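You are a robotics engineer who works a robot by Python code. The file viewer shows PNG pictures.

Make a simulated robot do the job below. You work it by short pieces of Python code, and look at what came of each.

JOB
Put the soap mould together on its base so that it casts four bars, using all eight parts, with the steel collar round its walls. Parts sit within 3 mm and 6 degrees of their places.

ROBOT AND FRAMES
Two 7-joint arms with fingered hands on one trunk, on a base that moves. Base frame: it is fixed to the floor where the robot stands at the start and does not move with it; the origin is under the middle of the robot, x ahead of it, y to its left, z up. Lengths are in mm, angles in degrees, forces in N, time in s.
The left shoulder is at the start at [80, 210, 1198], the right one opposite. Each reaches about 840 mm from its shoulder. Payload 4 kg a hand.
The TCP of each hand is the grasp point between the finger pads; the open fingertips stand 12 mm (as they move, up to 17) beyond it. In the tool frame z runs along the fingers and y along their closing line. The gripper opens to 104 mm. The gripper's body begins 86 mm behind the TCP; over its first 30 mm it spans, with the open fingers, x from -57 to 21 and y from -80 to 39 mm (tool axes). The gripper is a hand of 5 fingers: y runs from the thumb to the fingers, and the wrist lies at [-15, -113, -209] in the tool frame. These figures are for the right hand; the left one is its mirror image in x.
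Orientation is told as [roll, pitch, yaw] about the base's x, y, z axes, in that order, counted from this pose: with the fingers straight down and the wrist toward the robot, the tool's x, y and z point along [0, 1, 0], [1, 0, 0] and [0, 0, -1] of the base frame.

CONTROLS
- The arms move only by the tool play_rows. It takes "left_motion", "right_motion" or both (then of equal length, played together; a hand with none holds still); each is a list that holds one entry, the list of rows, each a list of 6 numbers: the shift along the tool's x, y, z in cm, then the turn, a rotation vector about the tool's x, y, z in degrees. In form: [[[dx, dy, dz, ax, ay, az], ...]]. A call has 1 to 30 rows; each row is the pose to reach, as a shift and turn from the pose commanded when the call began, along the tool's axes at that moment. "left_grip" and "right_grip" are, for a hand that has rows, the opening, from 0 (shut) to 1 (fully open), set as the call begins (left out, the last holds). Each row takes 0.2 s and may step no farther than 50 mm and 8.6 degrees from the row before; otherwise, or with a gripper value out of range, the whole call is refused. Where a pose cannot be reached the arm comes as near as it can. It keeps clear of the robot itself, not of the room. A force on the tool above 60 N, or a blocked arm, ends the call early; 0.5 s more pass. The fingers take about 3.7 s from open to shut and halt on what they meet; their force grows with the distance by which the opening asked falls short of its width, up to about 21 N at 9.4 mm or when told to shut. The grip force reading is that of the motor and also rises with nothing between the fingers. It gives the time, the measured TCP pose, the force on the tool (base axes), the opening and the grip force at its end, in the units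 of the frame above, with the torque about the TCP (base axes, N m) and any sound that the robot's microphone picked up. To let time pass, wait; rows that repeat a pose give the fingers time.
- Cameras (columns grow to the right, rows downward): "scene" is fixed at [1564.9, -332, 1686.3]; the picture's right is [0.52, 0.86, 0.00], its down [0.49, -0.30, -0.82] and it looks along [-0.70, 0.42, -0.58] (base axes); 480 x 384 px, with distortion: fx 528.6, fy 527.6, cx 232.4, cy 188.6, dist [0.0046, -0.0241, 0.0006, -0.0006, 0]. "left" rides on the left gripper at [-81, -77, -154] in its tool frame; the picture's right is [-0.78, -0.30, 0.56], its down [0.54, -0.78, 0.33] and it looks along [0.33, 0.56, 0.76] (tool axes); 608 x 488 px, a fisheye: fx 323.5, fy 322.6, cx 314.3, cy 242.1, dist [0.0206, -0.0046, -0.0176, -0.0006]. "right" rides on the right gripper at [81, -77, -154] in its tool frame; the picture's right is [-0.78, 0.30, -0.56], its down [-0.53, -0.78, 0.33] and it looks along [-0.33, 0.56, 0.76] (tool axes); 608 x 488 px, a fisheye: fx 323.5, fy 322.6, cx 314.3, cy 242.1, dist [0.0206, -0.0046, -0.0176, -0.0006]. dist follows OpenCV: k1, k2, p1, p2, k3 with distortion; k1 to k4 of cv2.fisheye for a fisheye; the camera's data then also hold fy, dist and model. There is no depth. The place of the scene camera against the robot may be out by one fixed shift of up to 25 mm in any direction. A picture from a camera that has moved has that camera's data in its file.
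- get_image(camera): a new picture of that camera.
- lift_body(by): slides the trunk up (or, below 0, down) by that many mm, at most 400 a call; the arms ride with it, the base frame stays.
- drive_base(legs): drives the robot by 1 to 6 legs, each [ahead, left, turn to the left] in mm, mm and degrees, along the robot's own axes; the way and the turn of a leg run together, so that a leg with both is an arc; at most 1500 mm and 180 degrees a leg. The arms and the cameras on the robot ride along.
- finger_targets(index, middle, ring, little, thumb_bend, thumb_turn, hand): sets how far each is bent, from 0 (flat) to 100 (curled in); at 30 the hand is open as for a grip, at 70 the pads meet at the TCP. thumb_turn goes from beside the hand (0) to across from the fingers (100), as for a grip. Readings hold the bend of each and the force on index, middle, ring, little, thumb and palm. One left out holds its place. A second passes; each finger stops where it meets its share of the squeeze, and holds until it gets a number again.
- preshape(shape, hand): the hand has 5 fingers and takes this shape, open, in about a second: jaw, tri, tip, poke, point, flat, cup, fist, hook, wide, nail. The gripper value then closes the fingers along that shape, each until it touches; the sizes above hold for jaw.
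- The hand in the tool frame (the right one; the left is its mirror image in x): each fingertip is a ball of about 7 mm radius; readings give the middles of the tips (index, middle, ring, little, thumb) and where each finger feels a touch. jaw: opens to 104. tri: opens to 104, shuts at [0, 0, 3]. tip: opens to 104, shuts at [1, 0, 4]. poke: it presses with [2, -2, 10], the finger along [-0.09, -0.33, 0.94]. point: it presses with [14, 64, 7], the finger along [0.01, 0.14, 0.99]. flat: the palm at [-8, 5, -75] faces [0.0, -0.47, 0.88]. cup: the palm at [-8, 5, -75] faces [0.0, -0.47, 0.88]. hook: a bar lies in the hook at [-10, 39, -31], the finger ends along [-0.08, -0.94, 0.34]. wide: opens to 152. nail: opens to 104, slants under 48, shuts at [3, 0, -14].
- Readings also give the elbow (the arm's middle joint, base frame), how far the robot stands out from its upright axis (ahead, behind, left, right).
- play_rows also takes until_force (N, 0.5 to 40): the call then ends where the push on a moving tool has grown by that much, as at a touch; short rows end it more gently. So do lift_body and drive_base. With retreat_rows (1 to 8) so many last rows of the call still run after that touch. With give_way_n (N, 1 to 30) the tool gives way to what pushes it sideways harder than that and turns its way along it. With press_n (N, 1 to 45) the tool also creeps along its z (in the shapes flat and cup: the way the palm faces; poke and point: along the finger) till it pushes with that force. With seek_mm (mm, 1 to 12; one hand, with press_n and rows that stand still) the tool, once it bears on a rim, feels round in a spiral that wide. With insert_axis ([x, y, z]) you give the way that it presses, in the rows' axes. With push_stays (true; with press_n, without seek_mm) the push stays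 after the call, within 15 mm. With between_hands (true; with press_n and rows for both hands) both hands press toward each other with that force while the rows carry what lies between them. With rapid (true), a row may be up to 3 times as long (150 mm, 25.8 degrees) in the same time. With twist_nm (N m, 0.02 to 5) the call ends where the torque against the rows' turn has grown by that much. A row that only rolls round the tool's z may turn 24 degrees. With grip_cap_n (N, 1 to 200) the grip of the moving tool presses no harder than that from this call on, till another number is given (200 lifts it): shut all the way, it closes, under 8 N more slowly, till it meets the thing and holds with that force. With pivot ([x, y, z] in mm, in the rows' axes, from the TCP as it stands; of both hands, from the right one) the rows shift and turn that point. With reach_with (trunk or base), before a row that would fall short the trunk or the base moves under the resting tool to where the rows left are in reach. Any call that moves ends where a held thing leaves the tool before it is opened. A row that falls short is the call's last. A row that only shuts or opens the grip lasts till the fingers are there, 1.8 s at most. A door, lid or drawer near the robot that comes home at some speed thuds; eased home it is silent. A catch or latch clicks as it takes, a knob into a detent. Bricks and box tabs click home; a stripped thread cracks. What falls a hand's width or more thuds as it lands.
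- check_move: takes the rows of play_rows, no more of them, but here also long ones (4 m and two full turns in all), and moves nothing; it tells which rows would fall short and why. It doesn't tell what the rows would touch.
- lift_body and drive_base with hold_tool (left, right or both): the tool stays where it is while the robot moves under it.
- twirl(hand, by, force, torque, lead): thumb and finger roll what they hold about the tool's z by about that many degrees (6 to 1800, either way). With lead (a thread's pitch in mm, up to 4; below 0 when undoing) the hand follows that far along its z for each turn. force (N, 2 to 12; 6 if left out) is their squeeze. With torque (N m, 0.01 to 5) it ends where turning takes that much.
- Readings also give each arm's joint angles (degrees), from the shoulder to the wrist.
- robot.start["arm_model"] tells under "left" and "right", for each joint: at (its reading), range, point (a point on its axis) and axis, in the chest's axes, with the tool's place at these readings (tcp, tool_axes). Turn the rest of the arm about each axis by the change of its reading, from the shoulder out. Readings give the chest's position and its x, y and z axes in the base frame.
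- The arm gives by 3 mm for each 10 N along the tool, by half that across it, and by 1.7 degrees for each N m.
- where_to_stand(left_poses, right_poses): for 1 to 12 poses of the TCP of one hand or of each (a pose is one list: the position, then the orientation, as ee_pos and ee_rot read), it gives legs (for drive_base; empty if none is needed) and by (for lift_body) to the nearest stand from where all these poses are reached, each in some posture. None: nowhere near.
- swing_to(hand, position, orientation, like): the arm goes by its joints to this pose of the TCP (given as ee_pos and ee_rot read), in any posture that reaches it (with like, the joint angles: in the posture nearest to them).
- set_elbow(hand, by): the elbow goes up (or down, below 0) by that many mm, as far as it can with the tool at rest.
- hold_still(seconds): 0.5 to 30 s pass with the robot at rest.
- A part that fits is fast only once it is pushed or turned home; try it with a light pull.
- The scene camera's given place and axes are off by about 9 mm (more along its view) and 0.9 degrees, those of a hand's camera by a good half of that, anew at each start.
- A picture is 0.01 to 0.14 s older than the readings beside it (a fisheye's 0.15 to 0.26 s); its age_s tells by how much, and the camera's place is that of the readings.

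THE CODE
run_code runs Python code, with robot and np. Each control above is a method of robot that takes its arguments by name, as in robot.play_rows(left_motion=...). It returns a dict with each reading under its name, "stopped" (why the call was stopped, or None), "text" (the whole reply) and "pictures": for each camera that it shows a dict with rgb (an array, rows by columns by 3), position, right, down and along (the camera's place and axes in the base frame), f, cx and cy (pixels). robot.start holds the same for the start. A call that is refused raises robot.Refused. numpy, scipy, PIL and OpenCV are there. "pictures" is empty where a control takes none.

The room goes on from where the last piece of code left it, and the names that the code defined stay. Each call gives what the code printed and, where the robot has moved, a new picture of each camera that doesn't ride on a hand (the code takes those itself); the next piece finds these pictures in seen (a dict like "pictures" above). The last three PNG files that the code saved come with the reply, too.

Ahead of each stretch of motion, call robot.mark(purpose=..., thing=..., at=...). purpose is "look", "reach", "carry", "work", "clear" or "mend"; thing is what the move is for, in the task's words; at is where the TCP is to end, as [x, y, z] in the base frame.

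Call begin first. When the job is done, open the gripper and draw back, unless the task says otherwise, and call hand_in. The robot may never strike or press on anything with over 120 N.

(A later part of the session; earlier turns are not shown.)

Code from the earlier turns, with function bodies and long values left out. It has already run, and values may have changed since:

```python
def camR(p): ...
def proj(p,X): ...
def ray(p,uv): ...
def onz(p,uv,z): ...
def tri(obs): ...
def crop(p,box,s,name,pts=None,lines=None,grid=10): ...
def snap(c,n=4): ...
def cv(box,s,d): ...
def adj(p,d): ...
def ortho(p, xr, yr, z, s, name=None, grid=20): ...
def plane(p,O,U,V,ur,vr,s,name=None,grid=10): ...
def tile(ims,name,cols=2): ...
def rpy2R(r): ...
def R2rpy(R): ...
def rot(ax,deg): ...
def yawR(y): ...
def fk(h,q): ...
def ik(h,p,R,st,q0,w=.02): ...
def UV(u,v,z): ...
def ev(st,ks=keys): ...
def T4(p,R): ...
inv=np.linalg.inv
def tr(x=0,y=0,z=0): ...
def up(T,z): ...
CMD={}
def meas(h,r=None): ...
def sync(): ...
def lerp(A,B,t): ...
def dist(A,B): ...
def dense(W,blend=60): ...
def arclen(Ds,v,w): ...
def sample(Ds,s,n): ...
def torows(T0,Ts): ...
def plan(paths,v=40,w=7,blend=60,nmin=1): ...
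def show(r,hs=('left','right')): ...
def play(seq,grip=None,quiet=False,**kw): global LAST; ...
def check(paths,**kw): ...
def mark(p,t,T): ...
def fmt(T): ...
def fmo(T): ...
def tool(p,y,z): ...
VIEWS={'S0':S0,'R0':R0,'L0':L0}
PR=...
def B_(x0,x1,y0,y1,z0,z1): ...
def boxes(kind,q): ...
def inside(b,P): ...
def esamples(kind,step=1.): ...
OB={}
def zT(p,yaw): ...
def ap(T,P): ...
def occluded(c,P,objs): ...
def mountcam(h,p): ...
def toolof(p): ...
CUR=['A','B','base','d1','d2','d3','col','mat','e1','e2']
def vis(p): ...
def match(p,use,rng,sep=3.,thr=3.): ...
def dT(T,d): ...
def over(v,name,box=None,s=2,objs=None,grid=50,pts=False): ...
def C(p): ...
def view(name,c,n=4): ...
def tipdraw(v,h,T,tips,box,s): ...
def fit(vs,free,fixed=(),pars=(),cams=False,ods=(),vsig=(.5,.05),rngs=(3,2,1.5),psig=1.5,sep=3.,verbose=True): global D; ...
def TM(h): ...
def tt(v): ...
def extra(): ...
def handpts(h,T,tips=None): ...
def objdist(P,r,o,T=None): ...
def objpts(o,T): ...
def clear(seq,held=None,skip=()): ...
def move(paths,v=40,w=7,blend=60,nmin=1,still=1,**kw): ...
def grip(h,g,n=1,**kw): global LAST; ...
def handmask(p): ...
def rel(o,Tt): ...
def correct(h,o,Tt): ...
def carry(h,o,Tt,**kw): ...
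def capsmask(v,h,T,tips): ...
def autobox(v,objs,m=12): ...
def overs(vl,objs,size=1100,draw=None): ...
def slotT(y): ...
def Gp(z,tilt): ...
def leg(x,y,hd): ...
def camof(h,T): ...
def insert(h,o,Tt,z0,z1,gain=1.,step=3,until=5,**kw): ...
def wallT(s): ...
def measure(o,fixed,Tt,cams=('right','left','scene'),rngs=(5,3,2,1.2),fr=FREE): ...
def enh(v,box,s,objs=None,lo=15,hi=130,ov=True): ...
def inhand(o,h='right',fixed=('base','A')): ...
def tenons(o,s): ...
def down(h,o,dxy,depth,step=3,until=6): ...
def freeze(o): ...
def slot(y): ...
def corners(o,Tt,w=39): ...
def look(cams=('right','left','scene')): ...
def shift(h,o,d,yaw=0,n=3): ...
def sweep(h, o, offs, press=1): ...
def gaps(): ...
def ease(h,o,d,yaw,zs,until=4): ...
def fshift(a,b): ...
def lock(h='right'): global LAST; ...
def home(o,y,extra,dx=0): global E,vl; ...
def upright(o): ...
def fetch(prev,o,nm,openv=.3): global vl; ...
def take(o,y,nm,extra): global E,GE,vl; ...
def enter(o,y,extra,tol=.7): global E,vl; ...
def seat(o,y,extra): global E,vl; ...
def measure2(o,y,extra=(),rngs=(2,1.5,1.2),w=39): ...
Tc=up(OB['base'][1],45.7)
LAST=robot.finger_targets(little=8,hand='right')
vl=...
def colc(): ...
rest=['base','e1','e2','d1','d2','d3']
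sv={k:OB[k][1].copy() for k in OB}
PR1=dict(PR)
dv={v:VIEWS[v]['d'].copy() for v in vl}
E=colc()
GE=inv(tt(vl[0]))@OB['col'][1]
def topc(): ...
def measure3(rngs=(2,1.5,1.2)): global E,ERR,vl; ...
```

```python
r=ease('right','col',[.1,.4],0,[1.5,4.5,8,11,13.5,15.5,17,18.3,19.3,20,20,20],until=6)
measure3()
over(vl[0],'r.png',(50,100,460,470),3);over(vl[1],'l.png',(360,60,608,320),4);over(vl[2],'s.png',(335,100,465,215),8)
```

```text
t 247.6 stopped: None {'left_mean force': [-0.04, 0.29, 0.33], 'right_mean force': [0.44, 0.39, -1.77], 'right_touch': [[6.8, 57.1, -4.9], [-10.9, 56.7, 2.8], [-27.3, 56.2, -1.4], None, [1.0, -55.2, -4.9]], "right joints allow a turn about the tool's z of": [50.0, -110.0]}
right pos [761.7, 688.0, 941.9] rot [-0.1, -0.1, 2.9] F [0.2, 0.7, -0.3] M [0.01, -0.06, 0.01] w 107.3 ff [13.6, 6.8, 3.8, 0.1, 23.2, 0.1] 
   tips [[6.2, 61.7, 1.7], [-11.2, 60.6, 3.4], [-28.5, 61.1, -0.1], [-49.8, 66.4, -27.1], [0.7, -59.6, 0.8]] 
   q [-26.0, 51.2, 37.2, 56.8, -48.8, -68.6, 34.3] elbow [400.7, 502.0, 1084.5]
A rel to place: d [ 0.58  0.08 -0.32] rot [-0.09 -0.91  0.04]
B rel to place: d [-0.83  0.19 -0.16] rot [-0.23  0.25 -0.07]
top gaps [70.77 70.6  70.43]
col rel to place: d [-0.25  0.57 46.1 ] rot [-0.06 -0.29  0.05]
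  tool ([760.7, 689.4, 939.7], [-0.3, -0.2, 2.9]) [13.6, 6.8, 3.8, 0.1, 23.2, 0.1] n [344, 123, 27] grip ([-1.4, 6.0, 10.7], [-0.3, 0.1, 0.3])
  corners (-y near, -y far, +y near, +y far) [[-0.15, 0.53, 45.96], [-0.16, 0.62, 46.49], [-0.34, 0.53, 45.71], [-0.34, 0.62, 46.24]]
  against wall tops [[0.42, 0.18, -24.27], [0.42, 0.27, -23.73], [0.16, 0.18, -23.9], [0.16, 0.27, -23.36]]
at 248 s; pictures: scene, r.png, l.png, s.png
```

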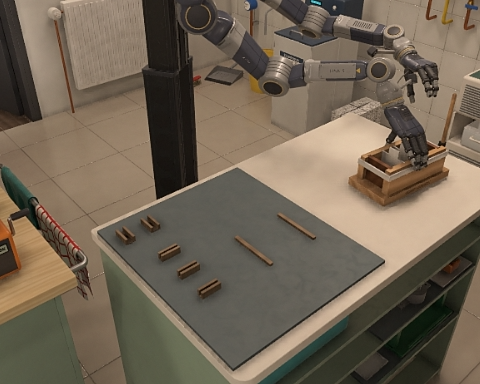

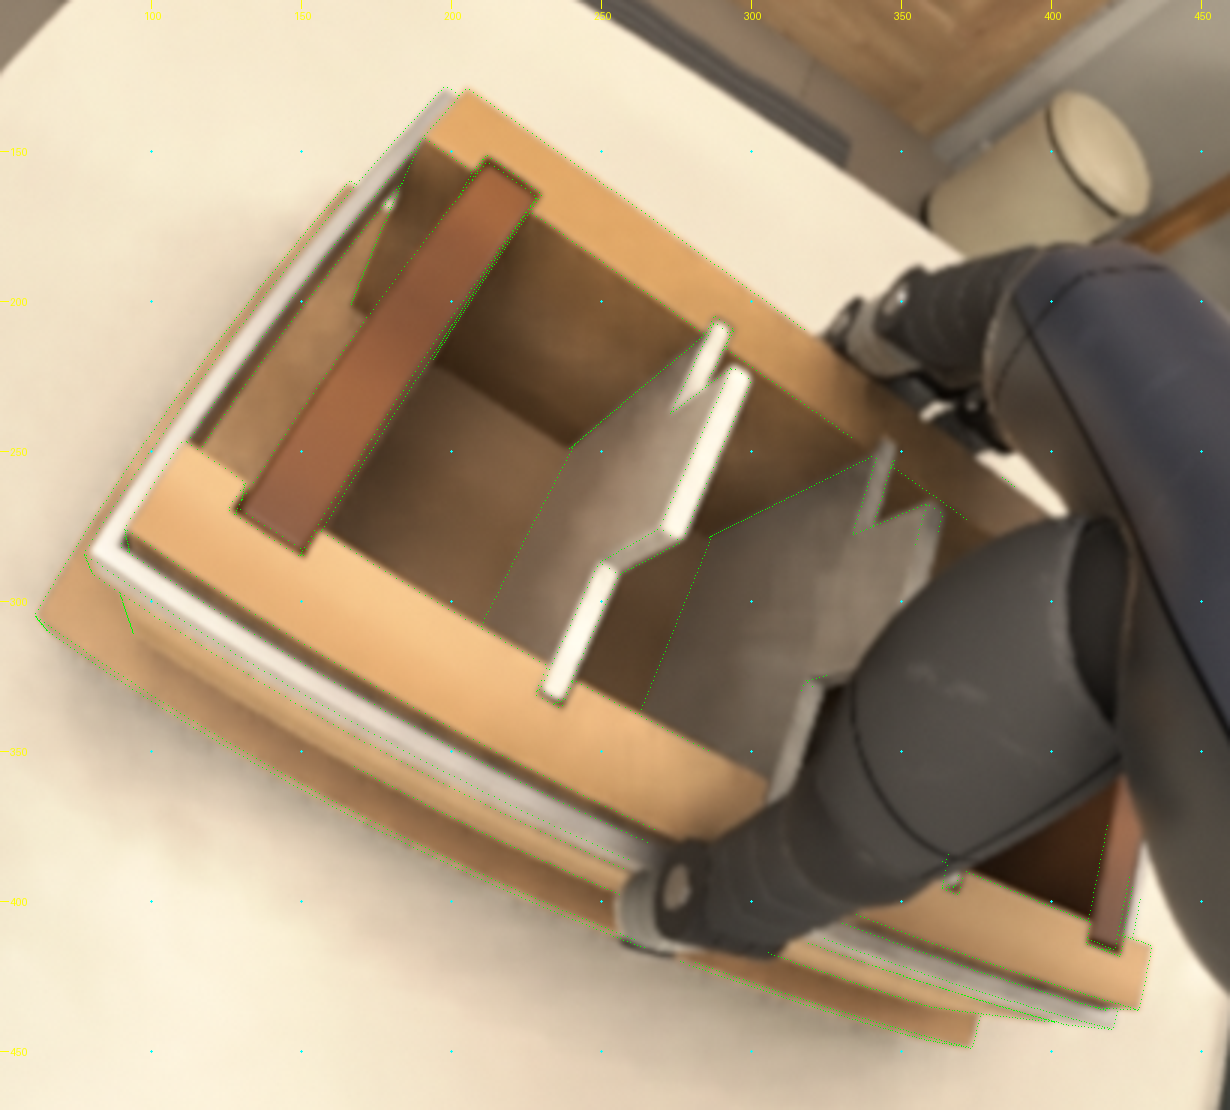

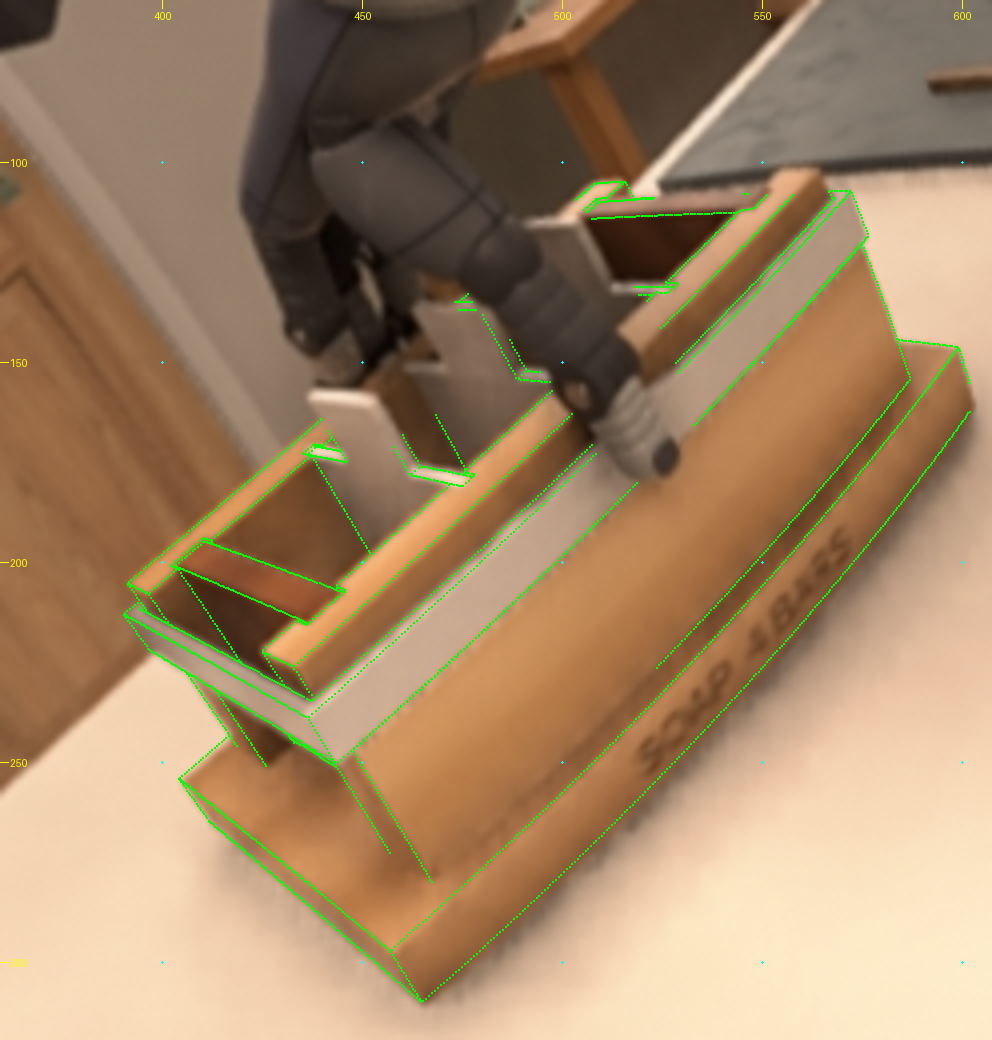

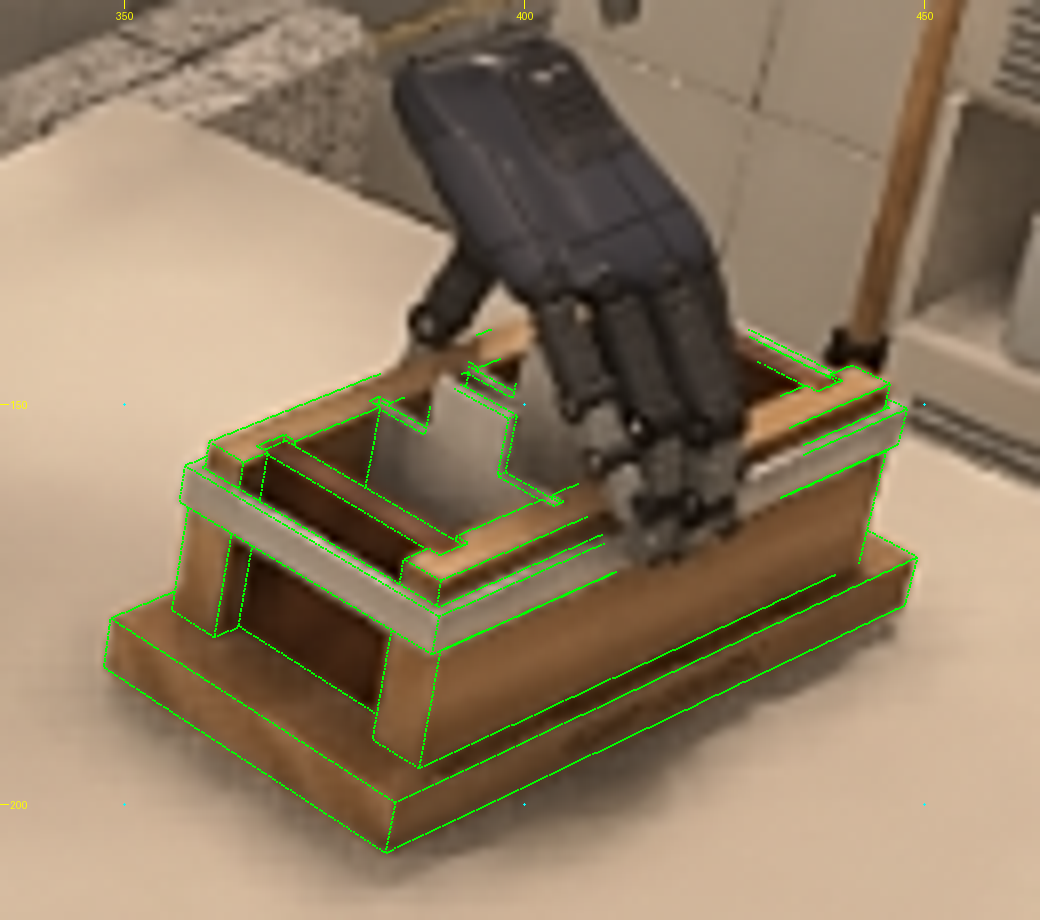

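```python
Tend=tr(-45,-70,150)@CMD['right']
mark('clear','steel collar',Tend)
r=grip('right',.92)
if max(r['right_finger forces'])<1.5 and abs(r['right_fingertips'][4][1])>68:
    path={'right':[up(CMD['right'],95),Tend]};kw=dict(v=30,w=7,blend=40)
    clear(plan(path,**kw));c=check(path,**kw)
    if 'every row' in c['text']: r=move(path,still=2,**kw)
    pv=vl;vl=look()
    for a,b in zip(vl[:2],pv[:2]): VIEWS[a]['d']=VIEWS[b]['d'].copy()
    fit(vl,{},fixed=rest+['A','B','col'],rngs=(5,3,2),verbose=True,vsig=(2,.3))
    sm=[1,1,1,1,1,1]
    fit(vl,{k:sm for k in('A','B','e1','e2','d1','d2','d3','col')},fixed=['base'],rngs=(2.5,2,1.5),verbose=False,vsig=(2,.3))
    for k,T in dict(A=wallT(1),B=wallT(-1),e1=slot(-92),e2=slot(92),d1=slot(-43),d2=slot(0),d3=slot(43),col=Tc).items(): rel(k,T)
    over(vl[0],'r.png',(60,130,330,380),4,[]);over(vl[1],'l.png',(360,60,608,320),4,[]);over(vl[2],'s.png',(335,100,465,215),8,[])
```

```text
t 249.3 stopped: None {'left_mean force': [0.13, -0.03, -0.01], 'right_mean force': [0.01, -0.07, -0.06], "right joints allow a turn about the tool's z of": [50.0, -110.0]}
right pos [760.6, 688.0, 940.3] rot [-0.2, 0.0, 2.9] F [-0.1, 0.8, -0.7] M [-0.02, -0.05, -0.01] w 139.4 ff [0.0, 0.0, 0.1, 0.0, 0.0, 0.1] 
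   tips [[5.6, 76.0, -10.2], [-11.1, 76.7, -8.2], [-26.7, 77.1, -10.8], [-44.8, 73.8, -33.0], [-0.6, -77.6, -9.1]] 
   q [-25.9, 51.2, 37.2, 56.6, -48.7, -68.6, 34.3] elbow [399.7, 506.3, 1084.2]
clear 9 {'right-A': (15.8, 0), 'right-B': (20.8, 0), 'right-d1': (24.0, 0), 'right-d2': (22.5, 0), 'right-d3': (30.9, 0), 'right-col': (14.9, 0)}
9 rows: every row is in reach
right fingertips at the last pose, as now bent (base frame): [[790.0, 629.0, 1099.0], [792.0, 612.0, 1098.0], [793.0, 596.0, 1101.0], [790.0, 579.0, 1123.0], [637.0, 616.0, 1098.0]]
t 251.9 stopped: None {'left_mean force': [0.02, 0.09, 0.28], 'right_mean force': [-0.24, -0.28, 0.12], "right joints allow a turn about the tool's z of": [90.0, -160.0]}
right pos [714.2, 619.7, 1090.5] rot [-0.2, 0.0, 2.9] F [0.4, 0.2, 0.4] M [0.03, 0.04, 0.0] w 139.4 ff [0.1, 0.1, 0.0, 0.1, 0.1, 0.1] 
   tips [[5.6, 76.0, -10.2], [-11.1, 76.7, -8.2], [-26.7, 77.1, -10.8], [-43.8, 73.3, -31.6], [-0.6, -77.6, -9.1]] 
   q [-30.7, 55.6, 36.0, 86.4, -49.9, -93.5, 14.4] elbow [388.2, 530.1, 1100.2]
n {'R86': 1359, 'L86': 888, 'S86': 265} med 0.22
R86 [-2.16  2.74  1.22  0.17  0.17 -0.05]
L86 [ 0.43 -1.61  0.85 -0.2   0.27 -0.06]
A rel to place: d [ 0.7  -0.06 -0.24] rot [-0.02 -0.84  0.03]
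B rel to place: d [-0.32  0.22 -0.14] rot [ 0.   -0.16 -0.1 ]
e1 rel to place: d [ 0.96 -0.26  0.78] rot [-0.06  0.33  0.08]
e2 rel to place: d [ 0.76 -0.6   0.76] rot [-0.03  0.11  0.06]
d1 rel to place: d [0.38 0.25 0.13] rot [0.17 0.28 0.11]
d2 rel to place: d [ 0.65 -0.1   0.08] rot [0.33 0.4  0.29]
d3 rel to place: d [ 0.29 -0.28  0.34] rot [-0.26  0.27  0.24]
col rel to place: d [-0.23  0.26  0.32] rot [ 0.21 -0.13  0.04]
at 252 s; pictures: scene, r.png, l.png, s.png
```

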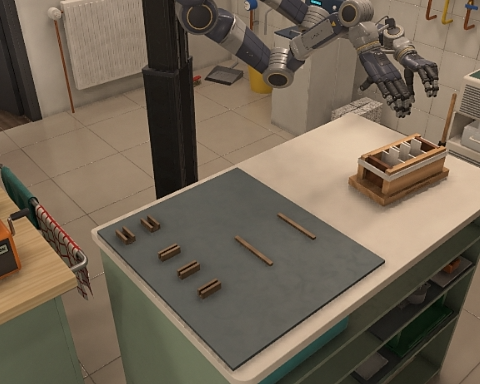

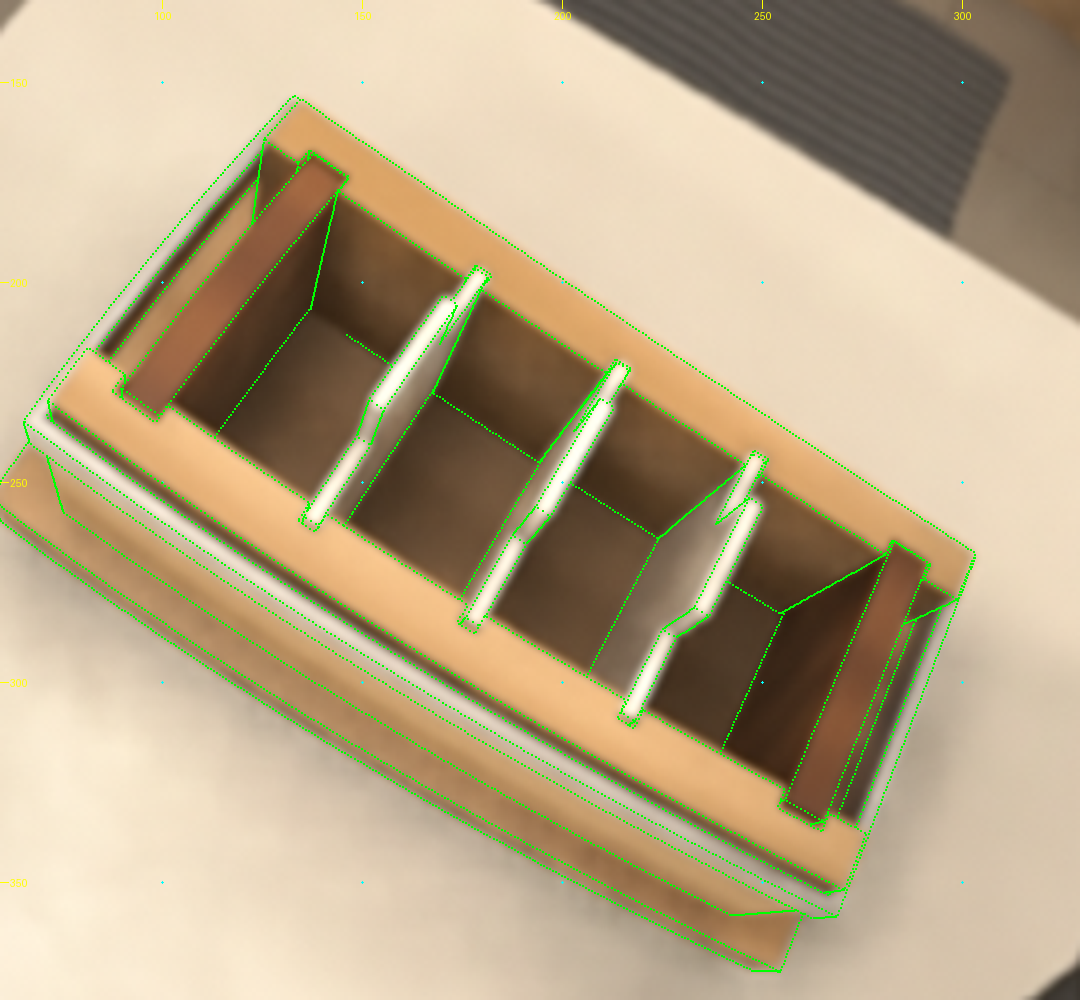

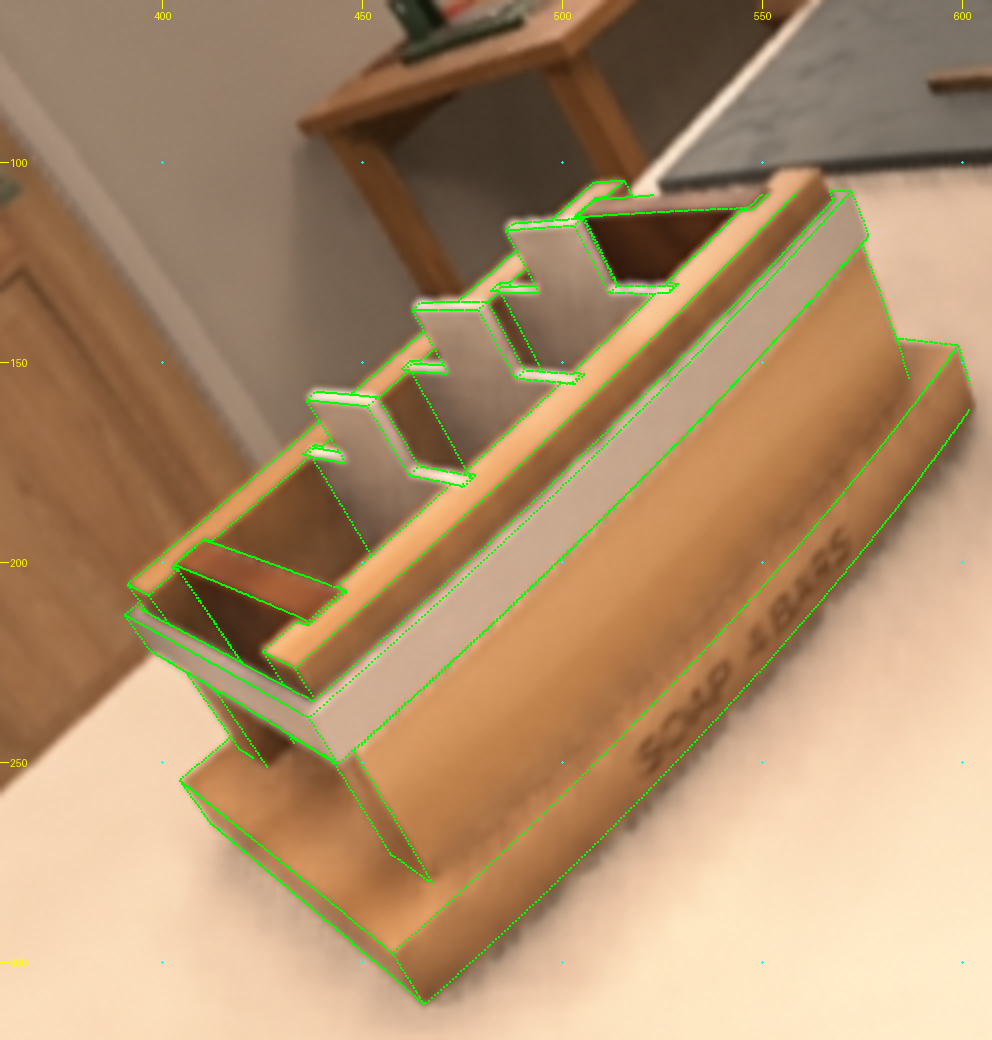

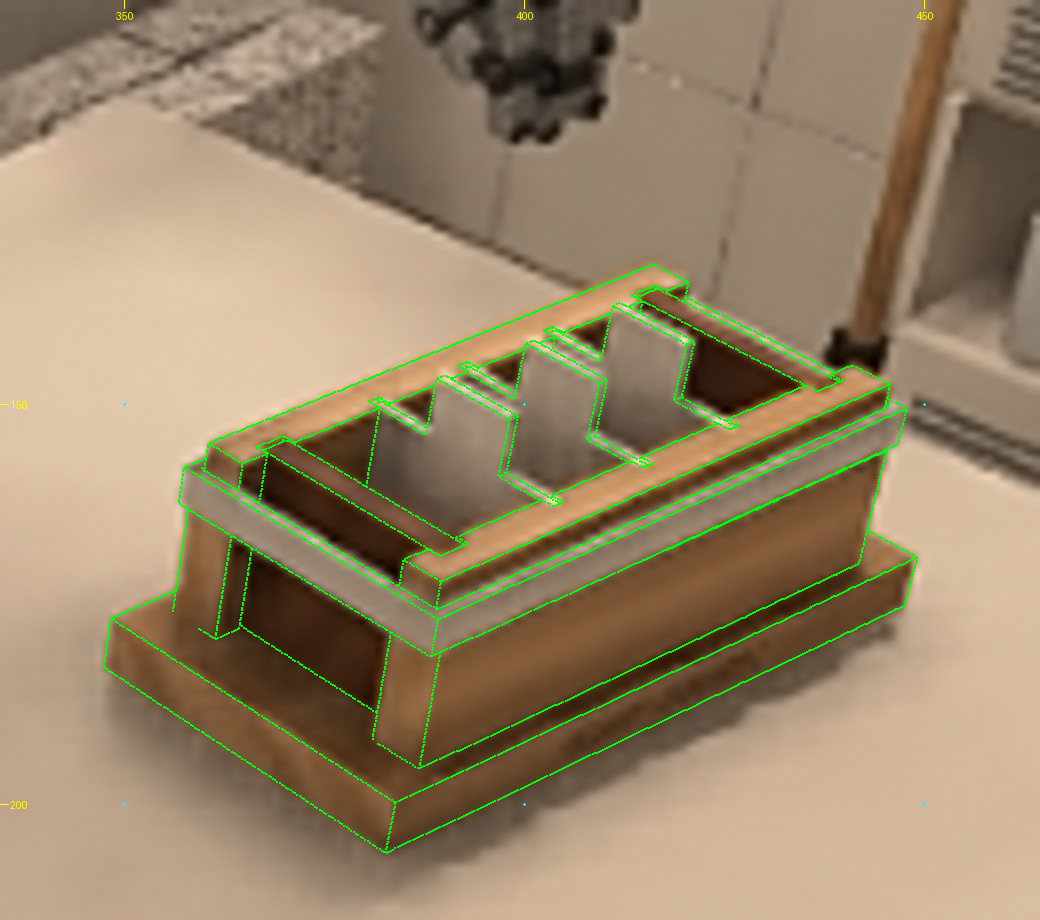

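```python
from PIL import Image
a=robot.start['pictures']['scene']['rgb'];b=robot.get_image(camera='scene')['pictures']['scene']['rgb']
Image.fromarray(np.hstack([a,b]).astype(np.uint8)).resize((1728,691),Image.LANCZOS).save('cmp.png')
c=robot.get_image(camera='right')['pictures']['right']['rgb'];Image.fromarray(c.astype(np.uint8)).crop((40,130,330,390)).resize((1160,1040),Image.LANCZOS).save('fin.png')
for h in('left','right'):
    P,rr=handpts(h,meas(h));print(h,fmt(meas(h)),'nearest part',round(min(objdist(P,rr,o) for o in CUR),1),LAST[h+'_finger forces'])
```

```text
left ([618.3, 888.8, 1009.2], [-0.3, -35.0, -13.7]) nearest part 117.3 [0.0, 0.0, 0.2, 0.0, 0.1, 0.0]
right ([714.2, 619.7, 1090.5], [-0.2, 0.0, 2.9]) nearest part 120.6 [0.1, 0.1, 0.0, 0.1, 0.1, 0.1]
at 252 s; pictures: cmp.png, fin.png
```

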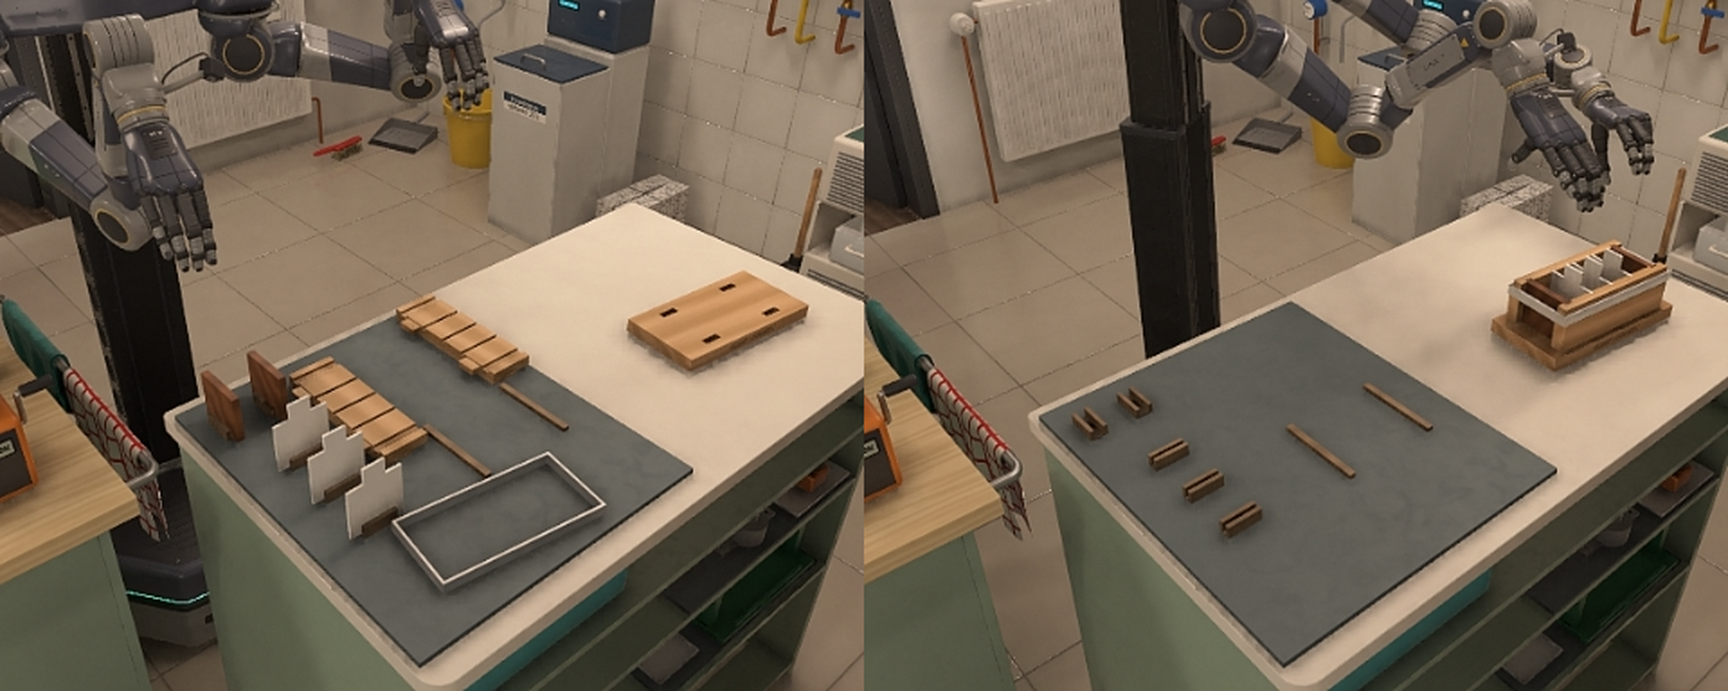

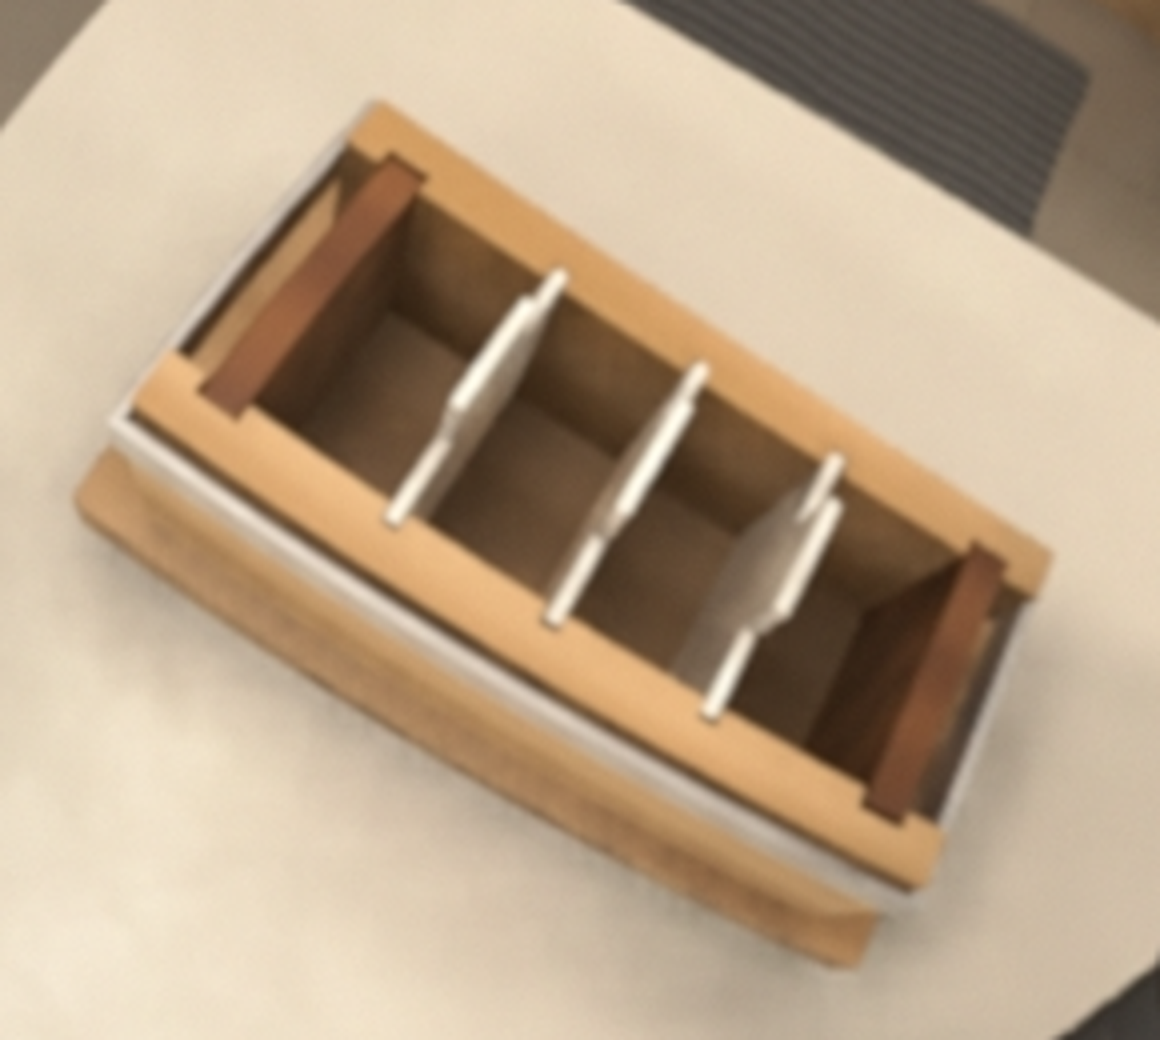

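Request:
hand_in()

```text
Handed in.
```

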